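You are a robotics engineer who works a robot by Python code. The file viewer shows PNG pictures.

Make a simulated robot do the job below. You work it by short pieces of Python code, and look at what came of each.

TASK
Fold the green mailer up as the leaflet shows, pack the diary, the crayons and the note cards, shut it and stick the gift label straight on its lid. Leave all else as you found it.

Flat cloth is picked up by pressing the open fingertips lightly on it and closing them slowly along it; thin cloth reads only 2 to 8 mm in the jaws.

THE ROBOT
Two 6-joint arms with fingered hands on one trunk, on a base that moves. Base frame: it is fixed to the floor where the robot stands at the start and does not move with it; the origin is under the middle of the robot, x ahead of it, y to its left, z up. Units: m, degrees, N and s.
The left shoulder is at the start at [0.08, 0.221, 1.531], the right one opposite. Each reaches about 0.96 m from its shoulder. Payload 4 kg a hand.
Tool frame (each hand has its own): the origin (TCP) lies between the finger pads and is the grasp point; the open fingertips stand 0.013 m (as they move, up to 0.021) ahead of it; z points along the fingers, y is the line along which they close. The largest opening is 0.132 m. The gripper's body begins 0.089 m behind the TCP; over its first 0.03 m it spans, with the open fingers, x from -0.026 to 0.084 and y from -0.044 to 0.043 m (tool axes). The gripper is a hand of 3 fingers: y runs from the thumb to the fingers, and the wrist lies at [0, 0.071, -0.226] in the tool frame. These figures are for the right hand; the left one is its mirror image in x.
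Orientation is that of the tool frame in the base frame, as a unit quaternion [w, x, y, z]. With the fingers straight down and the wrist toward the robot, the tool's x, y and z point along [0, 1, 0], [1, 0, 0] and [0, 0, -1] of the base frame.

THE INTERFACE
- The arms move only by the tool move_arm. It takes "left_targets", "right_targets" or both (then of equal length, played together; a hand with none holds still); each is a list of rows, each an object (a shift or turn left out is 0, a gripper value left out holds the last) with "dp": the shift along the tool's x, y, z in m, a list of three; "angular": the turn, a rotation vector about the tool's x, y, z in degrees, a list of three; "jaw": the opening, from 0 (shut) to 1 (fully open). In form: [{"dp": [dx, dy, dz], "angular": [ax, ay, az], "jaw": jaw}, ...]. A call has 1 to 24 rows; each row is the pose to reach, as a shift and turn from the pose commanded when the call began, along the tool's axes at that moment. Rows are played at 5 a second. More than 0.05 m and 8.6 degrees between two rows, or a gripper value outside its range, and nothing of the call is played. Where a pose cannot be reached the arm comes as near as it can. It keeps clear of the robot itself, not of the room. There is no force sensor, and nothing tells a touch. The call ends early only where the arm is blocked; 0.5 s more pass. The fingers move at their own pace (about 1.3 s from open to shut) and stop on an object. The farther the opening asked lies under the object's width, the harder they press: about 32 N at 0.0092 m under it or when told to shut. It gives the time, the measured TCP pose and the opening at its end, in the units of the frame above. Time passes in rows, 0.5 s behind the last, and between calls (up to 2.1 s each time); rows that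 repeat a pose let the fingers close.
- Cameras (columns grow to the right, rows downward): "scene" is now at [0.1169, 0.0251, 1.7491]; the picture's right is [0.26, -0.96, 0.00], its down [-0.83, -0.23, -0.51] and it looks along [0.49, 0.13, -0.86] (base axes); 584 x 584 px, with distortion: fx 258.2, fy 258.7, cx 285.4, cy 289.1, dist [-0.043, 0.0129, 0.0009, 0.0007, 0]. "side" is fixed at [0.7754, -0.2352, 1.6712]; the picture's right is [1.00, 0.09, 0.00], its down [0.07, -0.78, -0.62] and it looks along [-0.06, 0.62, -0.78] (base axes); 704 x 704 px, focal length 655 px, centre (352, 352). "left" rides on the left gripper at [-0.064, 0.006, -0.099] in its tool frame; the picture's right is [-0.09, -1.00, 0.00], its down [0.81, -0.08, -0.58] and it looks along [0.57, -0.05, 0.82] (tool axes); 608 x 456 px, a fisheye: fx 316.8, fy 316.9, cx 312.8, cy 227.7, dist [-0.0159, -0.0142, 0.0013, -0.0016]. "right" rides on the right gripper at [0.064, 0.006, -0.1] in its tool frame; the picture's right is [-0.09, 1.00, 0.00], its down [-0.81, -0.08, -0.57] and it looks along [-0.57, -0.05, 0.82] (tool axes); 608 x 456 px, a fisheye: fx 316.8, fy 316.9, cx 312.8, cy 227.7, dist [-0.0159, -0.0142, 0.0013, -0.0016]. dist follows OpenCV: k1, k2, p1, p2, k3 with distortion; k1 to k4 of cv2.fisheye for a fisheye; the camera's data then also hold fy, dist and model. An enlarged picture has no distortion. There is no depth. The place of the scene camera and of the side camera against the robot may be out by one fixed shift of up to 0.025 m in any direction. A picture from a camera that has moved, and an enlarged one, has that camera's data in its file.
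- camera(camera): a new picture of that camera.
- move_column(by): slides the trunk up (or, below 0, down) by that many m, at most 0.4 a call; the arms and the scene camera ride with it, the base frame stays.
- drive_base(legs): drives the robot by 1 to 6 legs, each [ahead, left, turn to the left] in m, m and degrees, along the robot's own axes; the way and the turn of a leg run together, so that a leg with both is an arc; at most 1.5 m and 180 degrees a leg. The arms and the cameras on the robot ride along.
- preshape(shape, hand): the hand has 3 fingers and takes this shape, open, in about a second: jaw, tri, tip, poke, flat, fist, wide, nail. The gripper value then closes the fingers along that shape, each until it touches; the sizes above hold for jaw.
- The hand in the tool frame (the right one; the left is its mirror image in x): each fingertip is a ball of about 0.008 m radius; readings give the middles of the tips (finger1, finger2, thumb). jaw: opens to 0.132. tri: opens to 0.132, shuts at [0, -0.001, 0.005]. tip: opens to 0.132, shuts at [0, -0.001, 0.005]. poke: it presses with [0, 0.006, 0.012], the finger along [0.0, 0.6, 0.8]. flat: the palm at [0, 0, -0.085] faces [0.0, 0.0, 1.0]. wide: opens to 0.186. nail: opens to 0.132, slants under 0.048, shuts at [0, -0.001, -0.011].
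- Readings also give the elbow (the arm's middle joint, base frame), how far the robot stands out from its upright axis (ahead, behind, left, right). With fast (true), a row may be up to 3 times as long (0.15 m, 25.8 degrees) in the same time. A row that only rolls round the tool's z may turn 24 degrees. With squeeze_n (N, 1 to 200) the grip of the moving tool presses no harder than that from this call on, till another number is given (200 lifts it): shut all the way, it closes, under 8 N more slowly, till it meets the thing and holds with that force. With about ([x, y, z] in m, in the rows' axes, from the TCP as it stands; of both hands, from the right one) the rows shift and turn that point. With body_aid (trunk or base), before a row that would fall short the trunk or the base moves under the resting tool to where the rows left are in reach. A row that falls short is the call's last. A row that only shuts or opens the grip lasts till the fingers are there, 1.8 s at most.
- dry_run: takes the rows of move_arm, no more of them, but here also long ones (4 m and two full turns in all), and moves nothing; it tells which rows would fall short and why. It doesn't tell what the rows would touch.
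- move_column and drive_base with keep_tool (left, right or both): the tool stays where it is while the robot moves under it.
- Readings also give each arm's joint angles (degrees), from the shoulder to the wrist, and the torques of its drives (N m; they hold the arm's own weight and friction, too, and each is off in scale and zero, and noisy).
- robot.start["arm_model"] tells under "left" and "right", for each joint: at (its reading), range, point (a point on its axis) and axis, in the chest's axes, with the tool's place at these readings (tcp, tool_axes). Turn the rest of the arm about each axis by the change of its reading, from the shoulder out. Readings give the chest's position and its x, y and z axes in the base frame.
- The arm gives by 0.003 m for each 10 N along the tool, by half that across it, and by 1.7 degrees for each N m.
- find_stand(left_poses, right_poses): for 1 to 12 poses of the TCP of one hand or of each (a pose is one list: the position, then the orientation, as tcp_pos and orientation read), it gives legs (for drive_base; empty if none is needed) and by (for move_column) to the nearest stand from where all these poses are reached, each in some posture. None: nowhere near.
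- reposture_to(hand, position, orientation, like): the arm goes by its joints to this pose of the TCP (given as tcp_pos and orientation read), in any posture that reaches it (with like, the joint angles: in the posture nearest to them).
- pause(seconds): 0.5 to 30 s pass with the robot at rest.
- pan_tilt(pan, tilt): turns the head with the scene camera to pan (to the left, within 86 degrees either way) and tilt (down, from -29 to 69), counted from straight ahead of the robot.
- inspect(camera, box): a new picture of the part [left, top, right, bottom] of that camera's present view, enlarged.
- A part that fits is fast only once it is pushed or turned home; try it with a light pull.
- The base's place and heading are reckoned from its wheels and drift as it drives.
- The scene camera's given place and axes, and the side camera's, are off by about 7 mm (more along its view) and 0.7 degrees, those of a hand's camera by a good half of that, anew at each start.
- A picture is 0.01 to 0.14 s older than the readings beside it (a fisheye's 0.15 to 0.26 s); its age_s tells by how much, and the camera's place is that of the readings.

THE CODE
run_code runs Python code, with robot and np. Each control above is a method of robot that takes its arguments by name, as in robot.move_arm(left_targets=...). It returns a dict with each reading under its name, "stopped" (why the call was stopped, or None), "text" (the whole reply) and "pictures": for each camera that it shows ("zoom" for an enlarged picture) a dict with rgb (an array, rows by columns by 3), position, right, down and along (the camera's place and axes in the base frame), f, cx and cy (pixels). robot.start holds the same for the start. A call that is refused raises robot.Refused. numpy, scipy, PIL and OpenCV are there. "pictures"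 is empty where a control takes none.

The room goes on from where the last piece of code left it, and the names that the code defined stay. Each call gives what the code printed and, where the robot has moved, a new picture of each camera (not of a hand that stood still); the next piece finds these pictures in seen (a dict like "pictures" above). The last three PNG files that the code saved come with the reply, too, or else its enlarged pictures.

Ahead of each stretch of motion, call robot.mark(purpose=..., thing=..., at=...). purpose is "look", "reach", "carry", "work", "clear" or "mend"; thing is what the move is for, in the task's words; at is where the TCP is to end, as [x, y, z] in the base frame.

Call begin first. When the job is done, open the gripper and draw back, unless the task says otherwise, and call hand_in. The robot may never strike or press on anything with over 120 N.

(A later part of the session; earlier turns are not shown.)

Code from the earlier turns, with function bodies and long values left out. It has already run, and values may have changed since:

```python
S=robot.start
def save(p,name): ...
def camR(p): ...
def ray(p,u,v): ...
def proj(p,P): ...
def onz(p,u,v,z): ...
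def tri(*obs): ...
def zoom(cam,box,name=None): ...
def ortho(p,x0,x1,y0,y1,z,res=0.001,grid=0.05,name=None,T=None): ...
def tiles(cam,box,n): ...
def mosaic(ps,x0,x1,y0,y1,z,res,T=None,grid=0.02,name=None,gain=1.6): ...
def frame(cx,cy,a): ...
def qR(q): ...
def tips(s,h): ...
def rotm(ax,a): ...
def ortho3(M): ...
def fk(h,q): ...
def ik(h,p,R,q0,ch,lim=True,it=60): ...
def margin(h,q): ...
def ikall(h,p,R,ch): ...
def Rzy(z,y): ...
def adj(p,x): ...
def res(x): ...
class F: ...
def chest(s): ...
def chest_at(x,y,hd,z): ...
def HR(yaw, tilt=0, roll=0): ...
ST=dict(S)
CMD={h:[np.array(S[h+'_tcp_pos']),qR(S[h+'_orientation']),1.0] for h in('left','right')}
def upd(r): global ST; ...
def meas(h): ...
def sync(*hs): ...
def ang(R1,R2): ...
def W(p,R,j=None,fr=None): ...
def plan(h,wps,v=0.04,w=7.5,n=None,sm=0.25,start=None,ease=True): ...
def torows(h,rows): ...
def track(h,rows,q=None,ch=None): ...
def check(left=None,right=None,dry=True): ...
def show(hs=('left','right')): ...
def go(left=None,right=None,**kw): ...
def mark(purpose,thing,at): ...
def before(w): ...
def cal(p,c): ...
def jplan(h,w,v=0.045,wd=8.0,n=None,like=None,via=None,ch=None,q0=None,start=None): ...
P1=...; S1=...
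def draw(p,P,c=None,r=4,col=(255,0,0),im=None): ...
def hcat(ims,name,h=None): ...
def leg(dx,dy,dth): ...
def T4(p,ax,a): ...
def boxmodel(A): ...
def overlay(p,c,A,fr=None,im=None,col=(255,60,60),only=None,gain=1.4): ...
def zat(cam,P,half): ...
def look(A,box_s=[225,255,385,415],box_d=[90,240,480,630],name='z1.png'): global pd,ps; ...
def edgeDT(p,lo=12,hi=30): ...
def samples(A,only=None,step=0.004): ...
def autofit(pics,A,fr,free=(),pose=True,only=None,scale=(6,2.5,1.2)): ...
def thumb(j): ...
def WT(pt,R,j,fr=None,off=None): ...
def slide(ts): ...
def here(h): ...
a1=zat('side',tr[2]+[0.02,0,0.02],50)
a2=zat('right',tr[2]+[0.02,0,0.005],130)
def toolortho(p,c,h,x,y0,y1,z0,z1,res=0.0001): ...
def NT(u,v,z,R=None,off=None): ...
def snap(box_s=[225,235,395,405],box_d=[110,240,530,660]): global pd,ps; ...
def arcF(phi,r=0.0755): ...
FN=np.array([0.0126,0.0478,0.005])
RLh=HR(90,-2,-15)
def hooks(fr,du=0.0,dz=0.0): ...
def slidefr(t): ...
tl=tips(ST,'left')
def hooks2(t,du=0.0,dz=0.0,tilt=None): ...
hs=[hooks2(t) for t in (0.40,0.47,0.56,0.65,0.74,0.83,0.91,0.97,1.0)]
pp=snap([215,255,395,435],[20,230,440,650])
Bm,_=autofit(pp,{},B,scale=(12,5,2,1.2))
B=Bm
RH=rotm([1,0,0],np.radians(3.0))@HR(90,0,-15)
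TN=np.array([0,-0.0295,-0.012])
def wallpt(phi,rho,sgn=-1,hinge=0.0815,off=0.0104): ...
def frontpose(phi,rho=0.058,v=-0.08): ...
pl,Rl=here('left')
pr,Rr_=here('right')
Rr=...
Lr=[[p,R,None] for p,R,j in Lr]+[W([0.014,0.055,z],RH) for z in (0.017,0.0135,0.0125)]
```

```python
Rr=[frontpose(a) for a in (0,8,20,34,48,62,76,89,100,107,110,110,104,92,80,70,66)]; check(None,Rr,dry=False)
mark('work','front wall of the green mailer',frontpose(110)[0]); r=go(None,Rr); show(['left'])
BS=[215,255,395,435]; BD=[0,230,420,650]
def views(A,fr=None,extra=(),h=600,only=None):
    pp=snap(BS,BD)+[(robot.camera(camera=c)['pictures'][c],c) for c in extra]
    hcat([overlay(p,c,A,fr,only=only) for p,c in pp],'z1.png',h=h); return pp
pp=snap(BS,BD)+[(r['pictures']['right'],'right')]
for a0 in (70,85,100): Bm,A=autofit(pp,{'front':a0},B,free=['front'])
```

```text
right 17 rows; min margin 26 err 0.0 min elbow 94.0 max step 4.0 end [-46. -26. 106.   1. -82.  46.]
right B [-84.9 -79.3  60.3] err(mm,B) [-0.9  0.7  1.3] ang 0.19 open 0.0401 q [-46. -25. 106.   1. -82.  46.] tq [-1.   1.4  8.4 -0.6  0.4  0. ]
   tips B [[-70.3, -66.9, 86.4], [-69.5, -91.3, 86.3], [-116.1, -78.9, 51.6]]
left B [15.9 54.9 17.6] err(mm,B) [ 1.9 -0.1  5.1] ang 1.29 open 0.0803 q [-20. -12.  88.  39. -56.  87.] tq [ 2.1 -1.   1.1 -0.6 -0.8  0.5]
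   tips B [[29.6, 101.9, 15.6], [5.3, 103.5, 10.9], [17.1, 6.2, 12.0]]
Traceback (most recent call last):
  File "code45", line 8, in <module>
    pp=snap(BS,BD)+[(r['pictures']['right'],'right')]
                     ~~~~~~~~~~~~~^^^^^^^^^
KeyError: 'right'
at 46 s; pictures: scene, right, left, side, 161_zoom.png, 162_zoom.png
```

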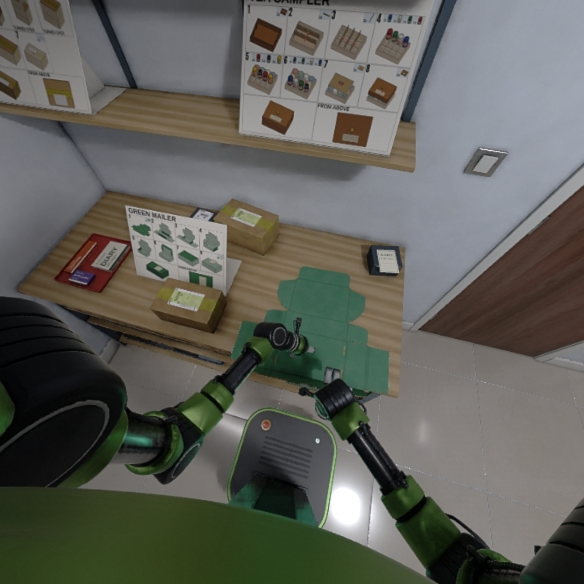

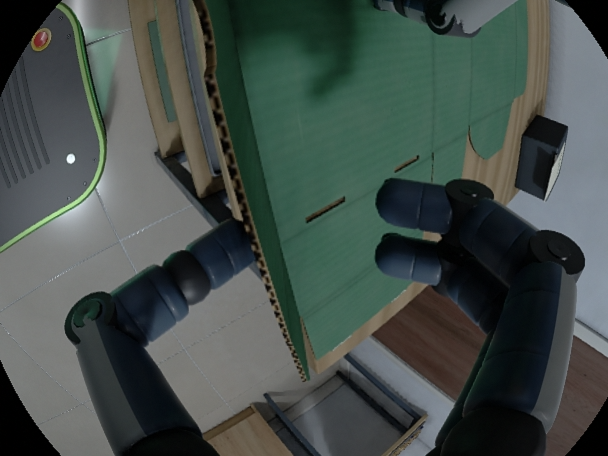

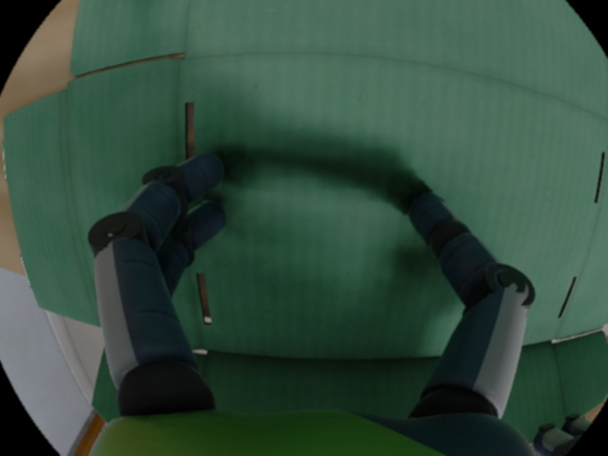

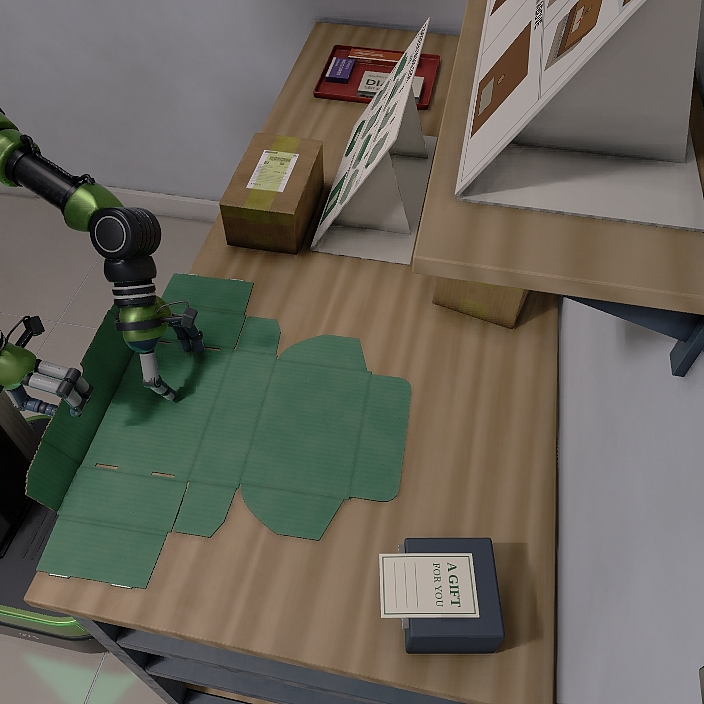

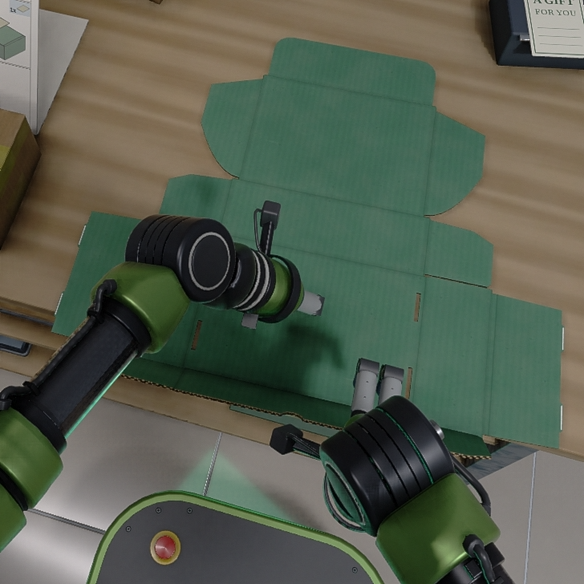

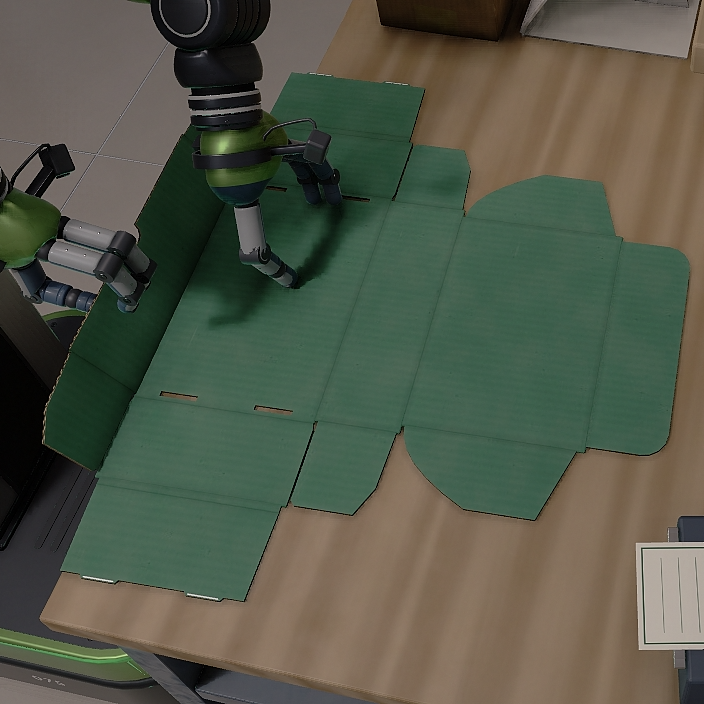

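```python
def cams_(*cs): return [(robot.camera(camera=c)['pictures'][c],c) for c in cs]
pp=snap(BS,BD)
for a0 in (55,70): Bm,A=autofit(pp,{'front':a0},F(0.424,0.314,-3.8),free=['front'],scale=(10,5,2,1.2))
pr_=cams_('right'); hcat([overlay(p,c,A,Bm) for p,c in pp+pr_],'z1.png',h=600)
print(Bm.inv(tips(ST,'right'))*1000)
```

```text
fit [0.4233 0.3084 0.8012] -3.63 {'front': np.float64(58.1)} inl 0.51
fit [0.4233 0.3084 0.8012] -3.63 {'front': np.float64(58.1)} inl 0.51
[[ -77.89259306  -58.02453178   86.43016181]
 [ -78.12873321  -82.43569539   86.333575  ]
 [-124.20126411  -68.02155549   51.58397835]]
at 46 s; pictures: z1.png
```

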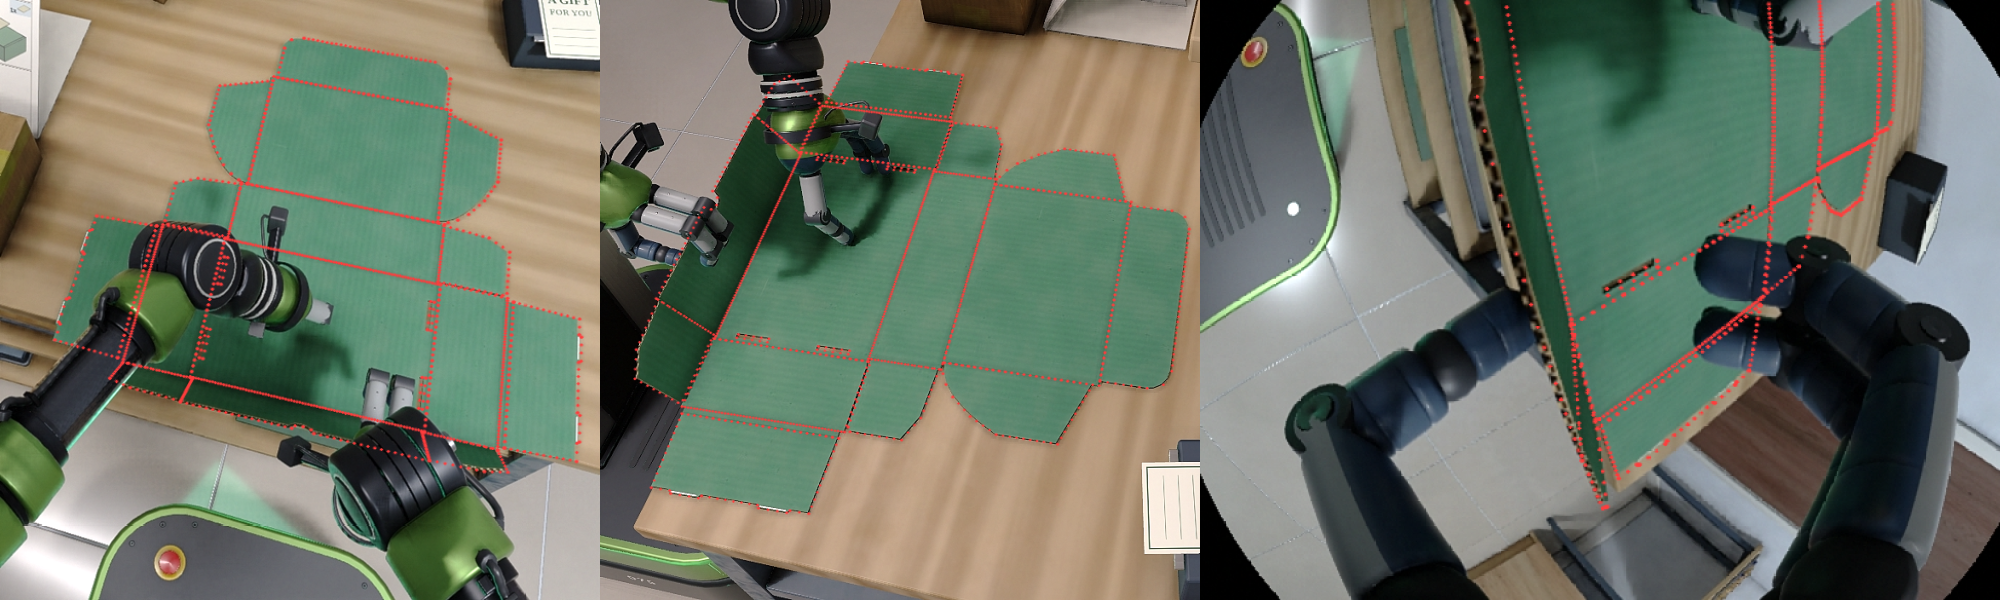

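```python
B=Bm
def frontpose(phi,rho=0.063,v=-0.075):
    u,z=wallpt(phi,rho); return NT(u,v,z,HR(0,38-8*np.clip((phi-60)/80,0,1)))
Rr=[frontpose(a) for a in (64,76,90,104,117,128,136,140,140,140,140,134,120,104,90,80,76)]; check(None,Rr,dry=False)
mark('work','front wall of the green mailer',frontpose(140)[0]); r=go(None,Rr); show(['left'])
pp=snap(BS,BD)
Bm,A=autofit(pp,{'front':76},B,free=['front'],scale=(10,5,2,1.2))
def thumbphi(fr,h='right',i=2,sgn=-1):
    u,v,z=fr.inv(tips(ST,h)[i]); d=np.array([sgn*u-0.0815,z-0.0013]); return np.degrees(np.arctan2(d[1],d[0])+np.arcsin(0.0104/np.linalg.norm(d)))
print('thumb phi',thumbphi(Bm)); hcat([overlay(p,c,A,Bm) for p,c in pp],'z1.png',h=500)
```

```text
right 17 rows; min margin 21 err 0.0 min elbow 97.0 max step 6.0 end [-40. -24. 107.   2. -86.  38.]
right B [-77.1 -73.4  68.5] err(mm,B) [-1.2  1.6  0.7] ang 0.05 open 0.0396 q [-40. -24. 107.   2. -86.  38.] tq [-1.   0.3  8.4 -0.3  0.1 -0. ]
   tips B [[-61.5, -61.1, 94.1], [-60.7, -85.5, 93.9], [-108.6, -72.9, 60.9]]
left B [13.5 62.9 18.2] err(mm,B) [2.  2.7 5.7] ang 0.85 open 0.0783 q [-20. -12.  88.  38. -56.  88.] tq [ 0.3  0.2  1.6  0.2 -0.8  0.3]
   tips B [[29.1, 109.3, 16.6], [5.3, 110.9, 11.9], [12.1, 14.7, 13.1]]
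fit [0.425  0.3078 0.8012] -2.68 {'front': np.float64(74.5)} inl 0.5
thumb phi 72.23034665598156
at 50 s; pictures: scene, right, side, z1.png
```

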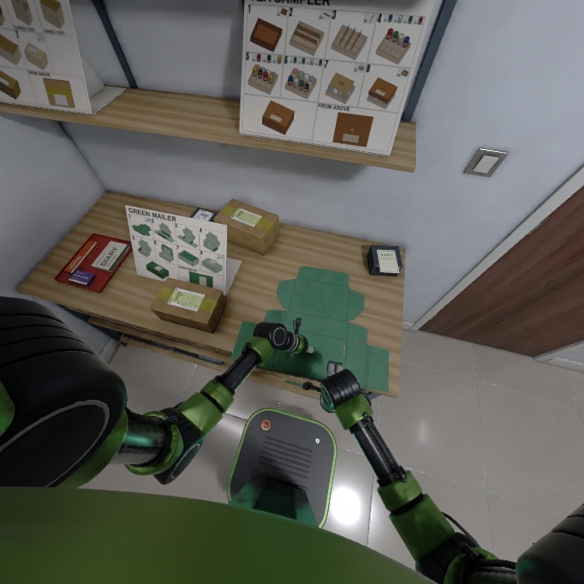

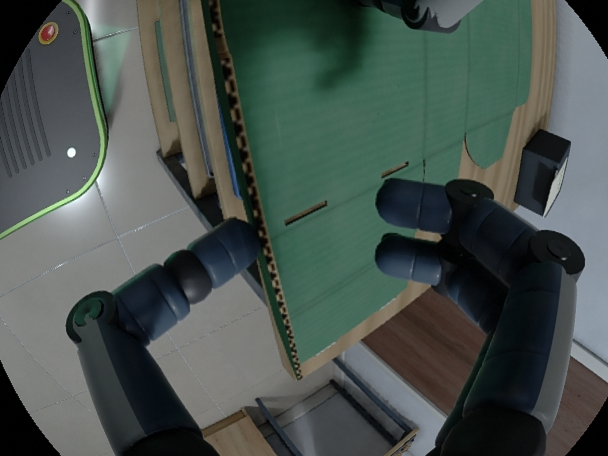

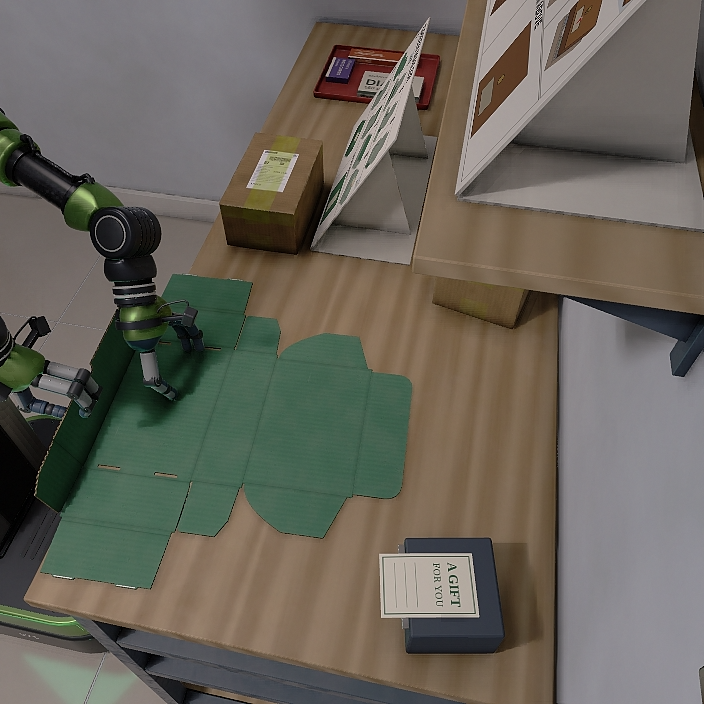

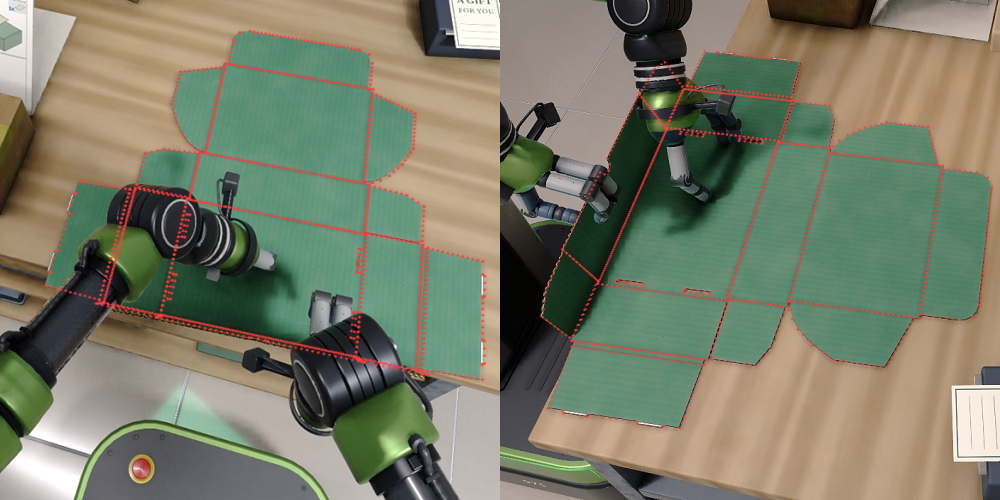

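```python
B=Bm
a5=zoom('right',[190,170,330,310]); a4=zat('side',tips(ST,'right')[2],30); a3=zat('scene',tips(ST,'right')[2]+[0.01,0.04,0],35)
hcat([(255*(a['rgb']/255.)**0.6).astype(np.uint8) for a in(a5,a4,a3)],'z1.png',h=550)
```

```text
at 50 s; pictures: z1.png
```

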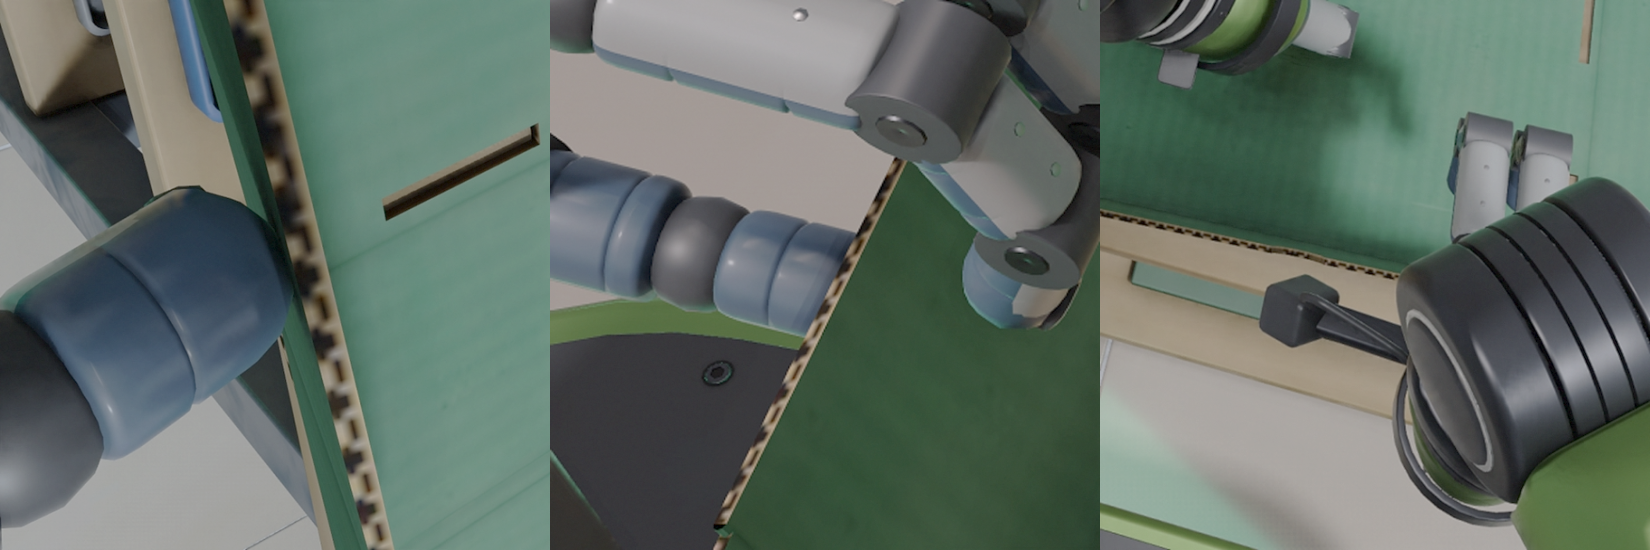

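```python
Rr=[frontpose(a) for a in (69,60,50,42,38)]
mark('clear','front wall of the green mailer',Rr[-1][0]); r=go(None,Rr)
pp=snap(BS,BD)
for a0 in (38,55,70): Bm,A=autofit(pp,{'front':a0},B,free=['front'],scale=(5,2,1.2))
print('thumb phi',thumbphi(Bm))
```

```text
right B [-107.4  -71.7   41.8] err(mm,B) [-0.5  3.3  1.2] ang 0.21 open 0.0396 q [-46. -27. 104.   1. -78.  42.] tq [-0.5 -1.   8.1 -0.3  0.2 -0.1]
   tips B [[-92.5, -59.3, 67.8], [-91.7, -83.7, 67.7], [-138.7, -71.3, 33.4]]
fit [0.4254 0.3081 0.8012] -2.75 {'front': np.float64(30.7)} inl 0.49
fit [0.4253 0.308  0.8012] -2.73 {'front': np.float64(69.2)} inl 0.53
fit [0.4253 0.308  0.8012] -2.73 {'front': np.float64(69.2)} inl 0.53
thumb phi 38.342621437720176
at 51 s; pictures: scene, right, side, 177_zoom.png, 178_zoom.png
```

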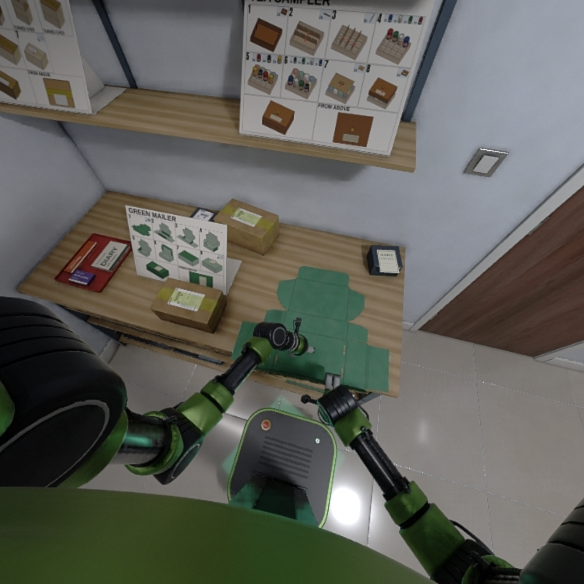

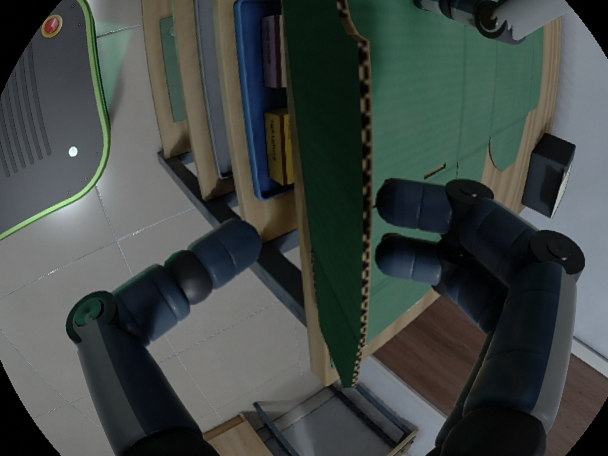

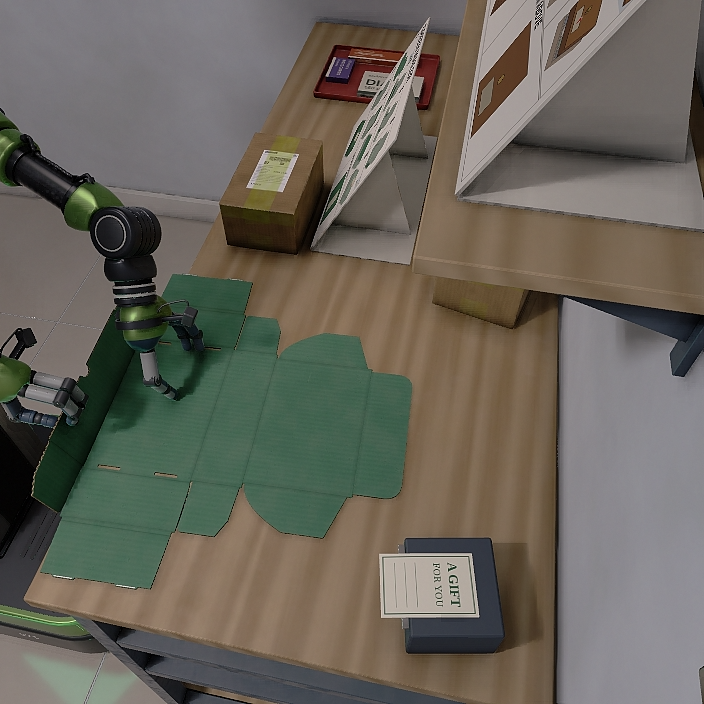

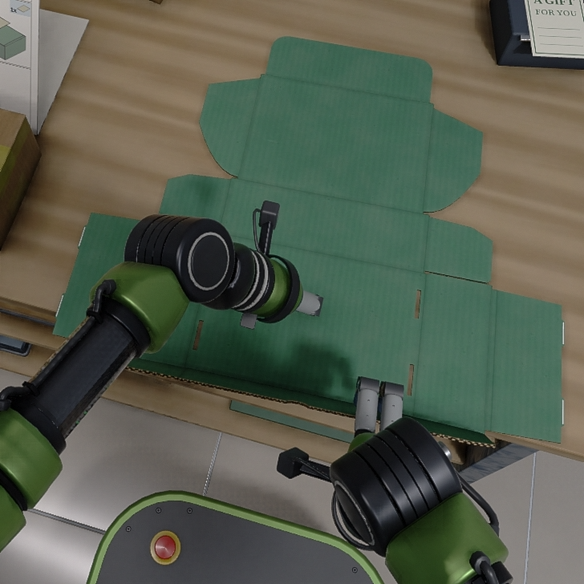

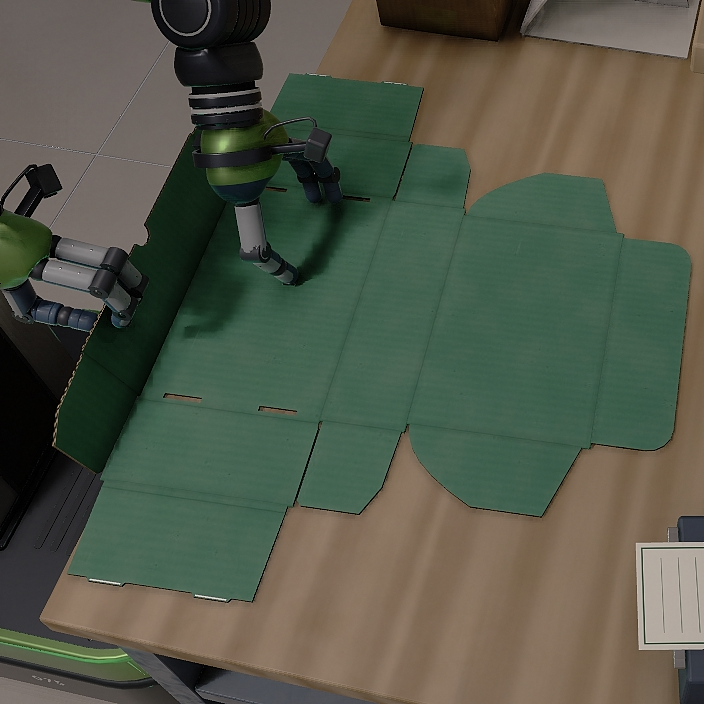

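```python
B=Bm
pl,Rl=here('left')
RH=rotm([1,0,0],np.radians(2.6))@HR(90,0,-10)
Lr=[W(pl+[0.001,0,0.008],Rl),W([0.022,0.058,0.026],HR(90,2.6,-13)),W([0.036,0.056,0.024],RH),W([0.038,0.055,0.016],RH),W([0.038,0.055,0.0115],RH),W([0.038,0.055,0.011],RH)]
def frontpose(phi,rho=0.065,v=-0.075):
    u,z=wallpt(phi,rho); return NT(u,v,z,HR(0,38-12*np.clip((phi-60)/90,0,1)))
Rr=[frontpose(a) for a in (40,44,50,56,62,67,76,90,104,118,131,143,151,155)]; check(Lr,Rr,dry=False)
mark('work','front wall of the green mailer',frontpose(172)[0]); r=go(Lr,Rr)
pp=snap(BS,BD); Bm,A=autofit(pp,{'front':153},B,free=['front'],scale=(5,2,1.2)); print('thumb phi',thumbphi(Bm)); hcat([overlay(p,c,A,Bm) for p,c in pp],'z1.png',h=500)
```

```text
left 6 rows; min margin 54 err 0.0 min elbow 83.0 max step 5.0 end [-19.  -5.  83.  37. -59.  94.]
right 14 rows; min margin 17 err 0.0 min elbow 91.0 max step 4.0 end [-26.  -7.  91.   6. -97.  23.]
left B [40.6 57.1 17.2] err(mm,B) [2.6 2.1 6.2] ang 1.05 open 0.0798 q [-18.  -5.  82.  38. -59.  92.] tq [-0.1  0.5  1.   0.2 -1.   0.5]
   tips B [[54.0, 104.1, 14.0], [29.3, 105.0, 11.4], [41.1, 8.3, 12.7]]
right B [ -1.8 -75.2  45.7] err(mm,B) [-6.6 -0.2  5.4] ang 1.0 open 0.0402 q [-26.  -7.  91.   6. -98.  23.] tq [-0.  10.8  6.9 -0.7  2.8 -0.2]
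   tips B [[18.5, -62.6, 67.7], [19.3, -87.0, 67.4], [-33.1, -74.9, 46.1]]
fit [0.4295 0.3071 0.8012] -1.04 {'front': np.float64(143.0)} inl 0.53
thumb phi 142.9204096998846
at 55 s; pictures: scene, right, left, side, z1.png
```

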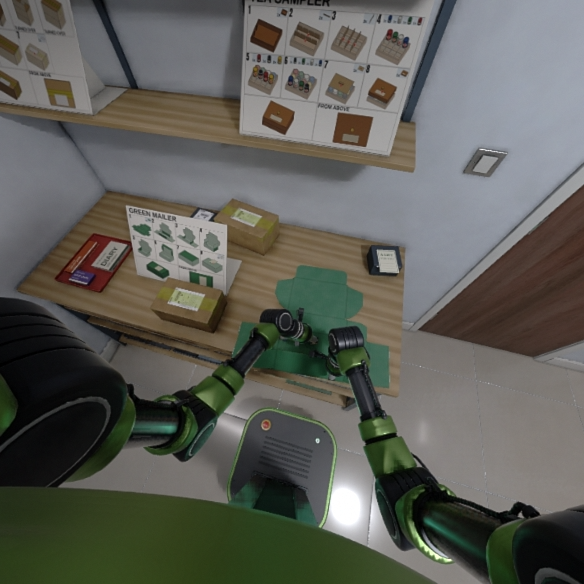

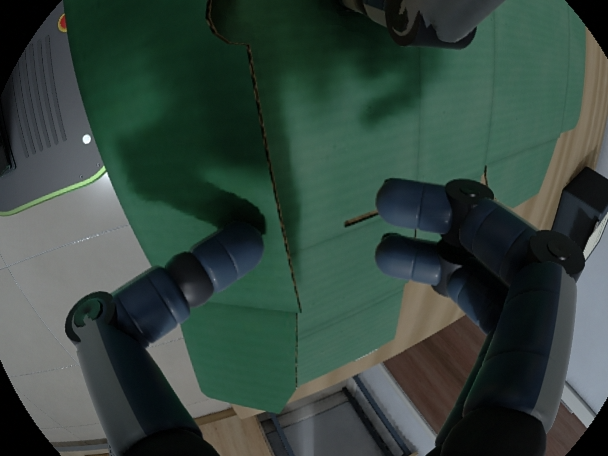

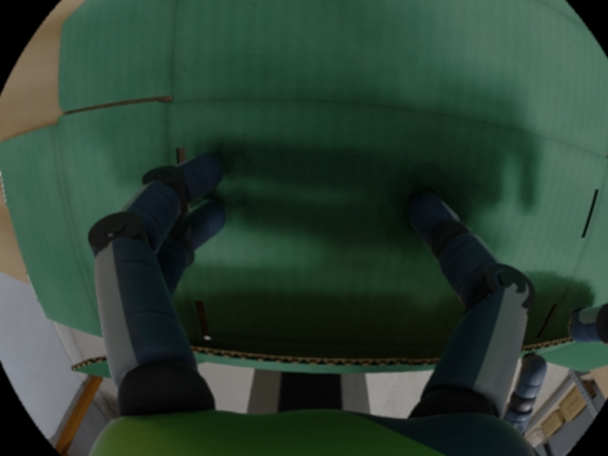

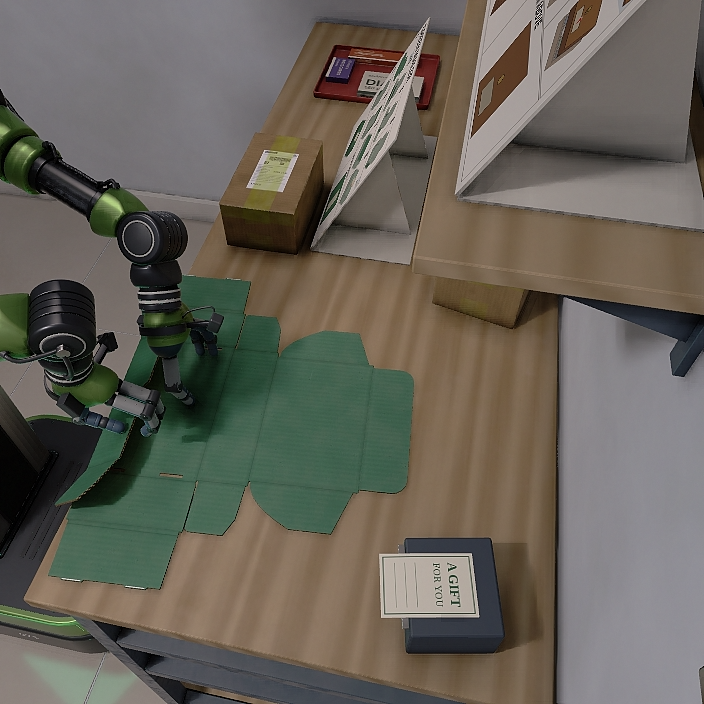

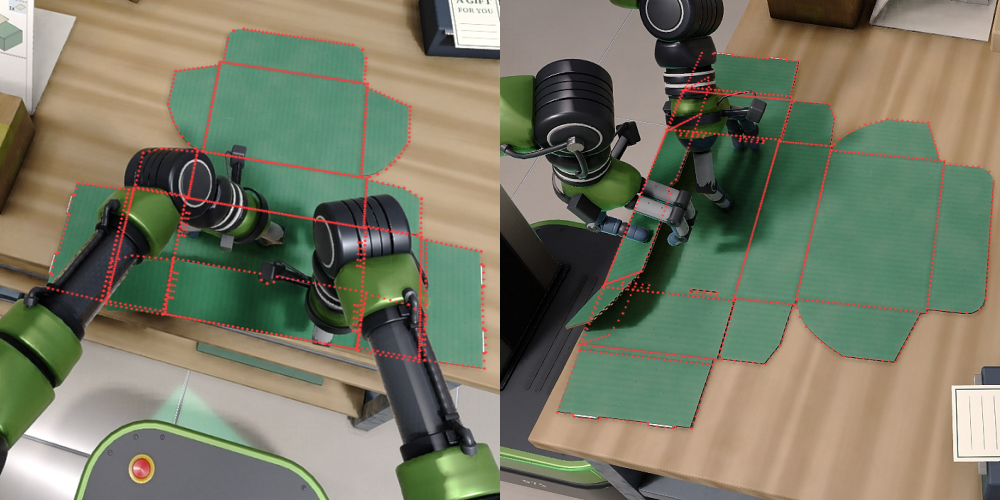

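```python
a5=zoom('side',[30,400,170,540]); a6=zoom('right',[120,220,400,456])
B=Bm
Rr=[frontpose(a) for a in (140,128,112,96,80,68,62)]
mark('clear','front wall of the green mailer',Rr[-1][0]); r=go(None,Rr)
pp=snap(BS,BD)
Bm,A=autofit(pp,{'front':75},B,free=['front','earFR','earFL'],scale=(5,2,1.2)); print('thumb phi',thumbphi(Bm)); hcat([overlay(p,c,A,Bm) for p,c in pp],'z1.png',h=600)
hcat([(255*(a['rgb']/255.)**0.7).astype(np.uint8) for a in(a5,a6)],'z2.png',h=500)
```

```text
right B [-90.7 -74.6  62.2] err(mm,B) [-0.2  0.4 -0.2] ang 0.23 open 0.0396 q [-40. -25. 107.   1. -83.  35.] tq [-0.2 -0.3  8.2 -0.2  0.2 -0.1]
   tips B [[-75.7, -62.2, 88.1], [-74.9, -86.6, 88.0], [-120.8, -74.1, 53.8]]
fit [0.43   0.3072 0.8012] -1.08 {'front': np.float64(74.0), 'earFR': np.float64(-5.5), 'earFL': np.float64(-2.6)} inl 0.54
thumb phi 61.972497157141184
at 57 s; pictures: scene, right, side, z1.png, z2.png
```

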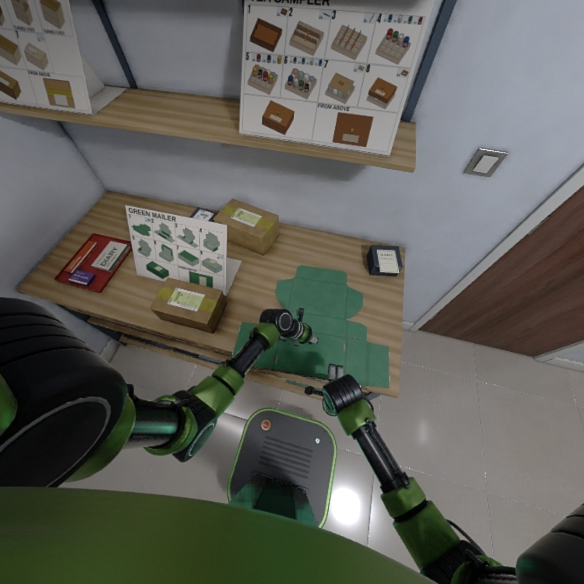

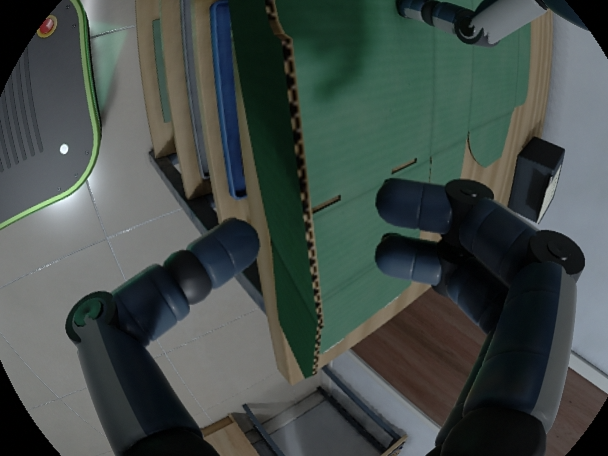

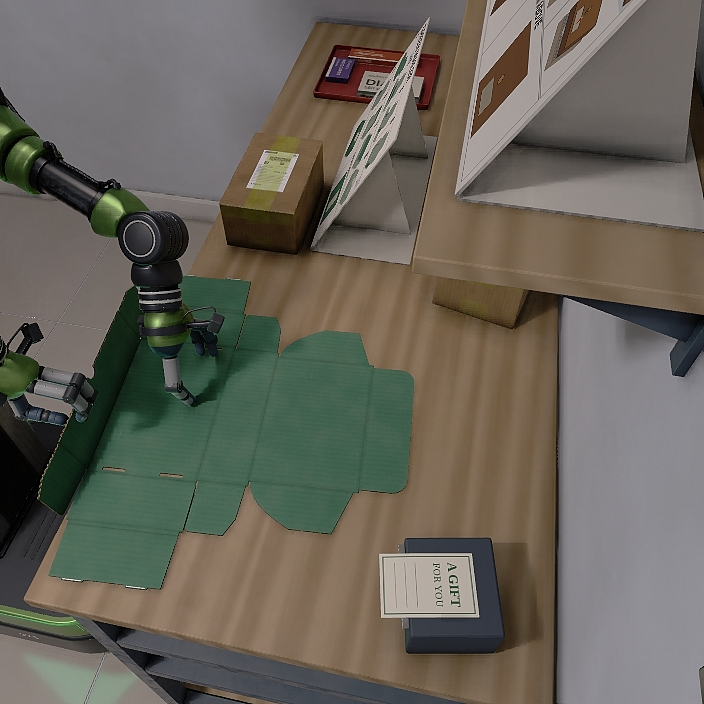

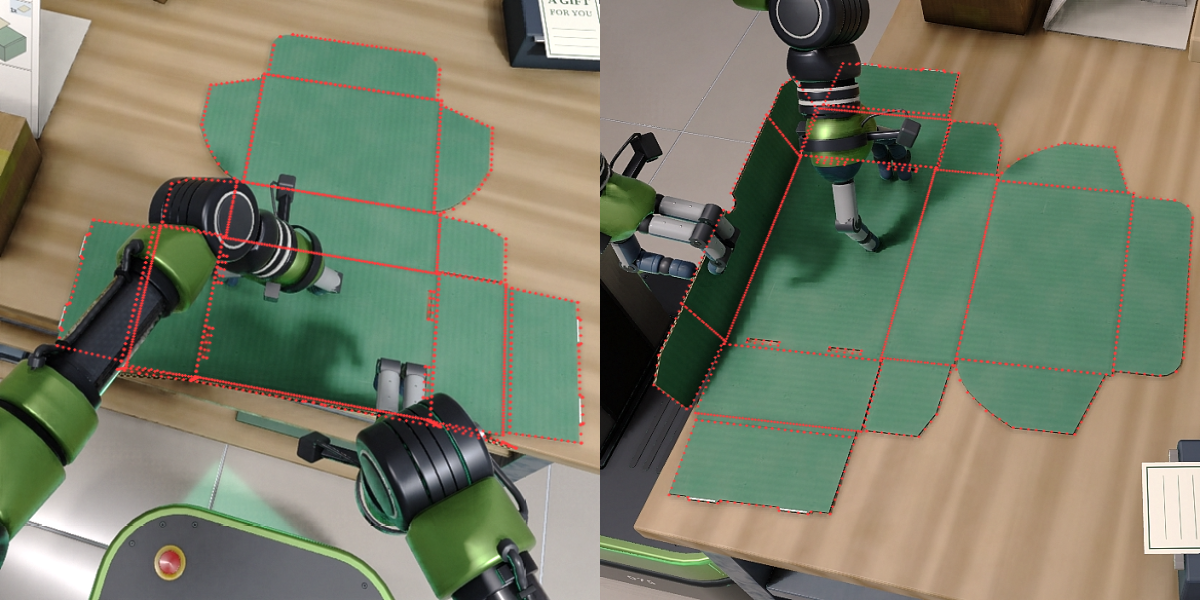

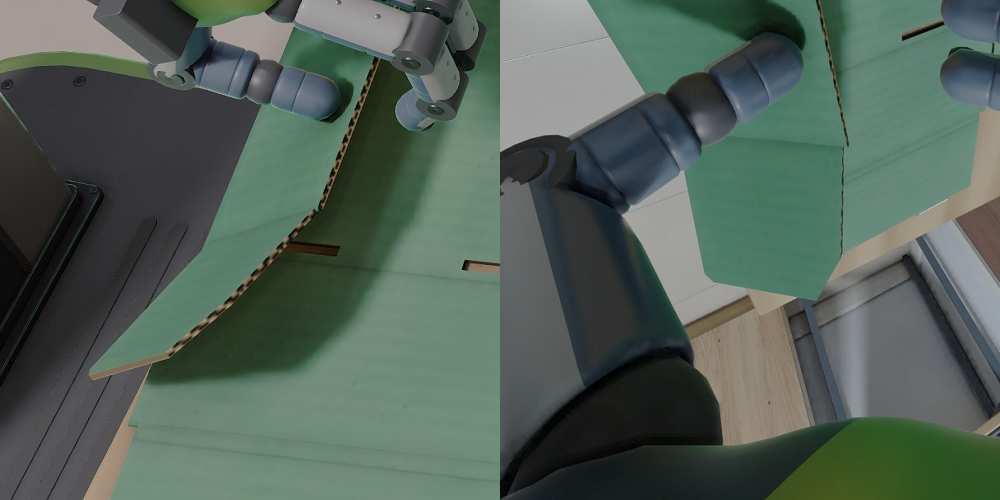

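```python
B=Bm; A={'front':74,'earFR':-4,'earFL':-3}
def toolpt(p,c,st,u,v,x):
    q=cal(p,c); o,d=ray(q,u,v); P0=np.array(st[c+'_tcp_pos']); R=qR(st[c+'_orientation']); o=R.T@(o-P0); d=R.T@d
    return (o+d*(x-o[0])/d[0]).round(4)
pr0=S['pictures']['right']; pr1=seen['right']; pl1=P1['left']
print('open',toolpt(pr0,'right',S,113,300,0.0105),toolpt(pr0,'right',S,520,186,0.021),toolpt(pr0,'right',S,546,249,0.022))
print('nail',toolpt(pr1,'right',ST,92,315,0.0105),toolpt(pr1,'right',ST,473,192,0.021),toolpt(pr1,'right',ST,556,249,0.022))
print('jaw.6',toolpt(pl1,'left',S1,510,283,-0.0105),toolpt(pl1,'left',S1,165,175,-0.021),toolpt(pl1,'left',S1,115,228,-0.022))
# marks on the left hand as seen by the side and scene cameras
tl=np.array(ST['left_tcp_pos']); Rl=qR(ST['left_orientation'])
def toolaxes(p,c,h):
    P0,R=meas(h); g=-1 if h=='left' else 1
    pts=[(g*0.064,0.006,-0.1),(0,0.071,-0.226),(0,0,-0.089),(0,0.026,-0.172),(0,0,-0.138)]
    return draw(p,P0+np.array(pts)@R.T,c,5)
a1=zat('side',tl+[0,0.03,0.13],110); a2=zat('scene',tl+[0,0.03,0.13],55); a3=zat('scene',np.array(ST['right_tcp_pos'])+[-0.06,0,0.1],60)
hcat([toolaxes(a1,'side','left'),toolaxes(a2,'scene','left'),toolaxes(a3,'scene','right')],'z1.png',h=620)
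```

```text
Traceback (most recent call last):
  File "code52", line 6, in <module>
    pr0=S['pictures']['right']; pr1=seen['right']; pl1=P1['left']
                                                       ~~^^^^^^^^
KeyError: 'left'
at 57 s; pictures: none, as the robot has not moved
```

```python
pr0=S['pictures']['right']; pr1=cams_('right')[0][0]; pl1=cams_('left')[0][0]
print('open',toolpt(pr0,'right',S,113,300,0.0105),toolpt(pr0,'right',S,520,186,0.021),toolpt(pr0,'right',S,546,249,0.022))
print('nail',toolpt(pr1,'right',ST,92,315,0.0105),toolpt(pr1,'right',ST,473,192,0.021),toolpt(pr1,'right',ST,556,249,0.022))
print('jaw.6',toolpt(pl1,'left',ST,510,283,-0.0105),toolpt(pl1,'left',ST,165,175,-0.021),toolpt(pl1,'left',ST,115,228,-0.022))
tl=np.array(ST['left_tcp_pos'])
def toolaxes(p,c,h):
    P0,R=meas(h); g=-1 if h=='left' else 1
    pts=[(g*0.064,0.006,-0.1),(0,0.071,-0.226),(0,0,-0.089),(0,0.026,-0.172),(0,0,-0.138)]
    return draw(p,P0+np.array(pts)@R.T,c,5)
a1=zat('side',tl+[0,0.03,0.13],110); a2=zat('scene',tl+[0,0.03,0.13],55); a3=zat('scene',np.array(ST['right_tcp_pos'])+[-0.06,0,0.1],60)
hcat([toolaxes(a1,'side','left'),toolaxes(a2,'scene','left'),toolaxes(a3,'scene','right')],'z1.png',h=620)
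```

```text
open [ 0.0105 -0.056  -0.0496] [ 0.021   0.0629 -0.0236] [ 0.022   0.0516 -0.0539]
nail [ 0.0105 -0.0604 -0.0548] [ 0.021   0.0466 -0.0245] [ 0.022   0.0574 -0.0531]
jaw.6 [-0.0105 -0.0574 -0.0515] [-0.021   0.0546 -0.0191] [-0.022   0.0559 -0.0519]
at 57 s; pictures: z1.png
```

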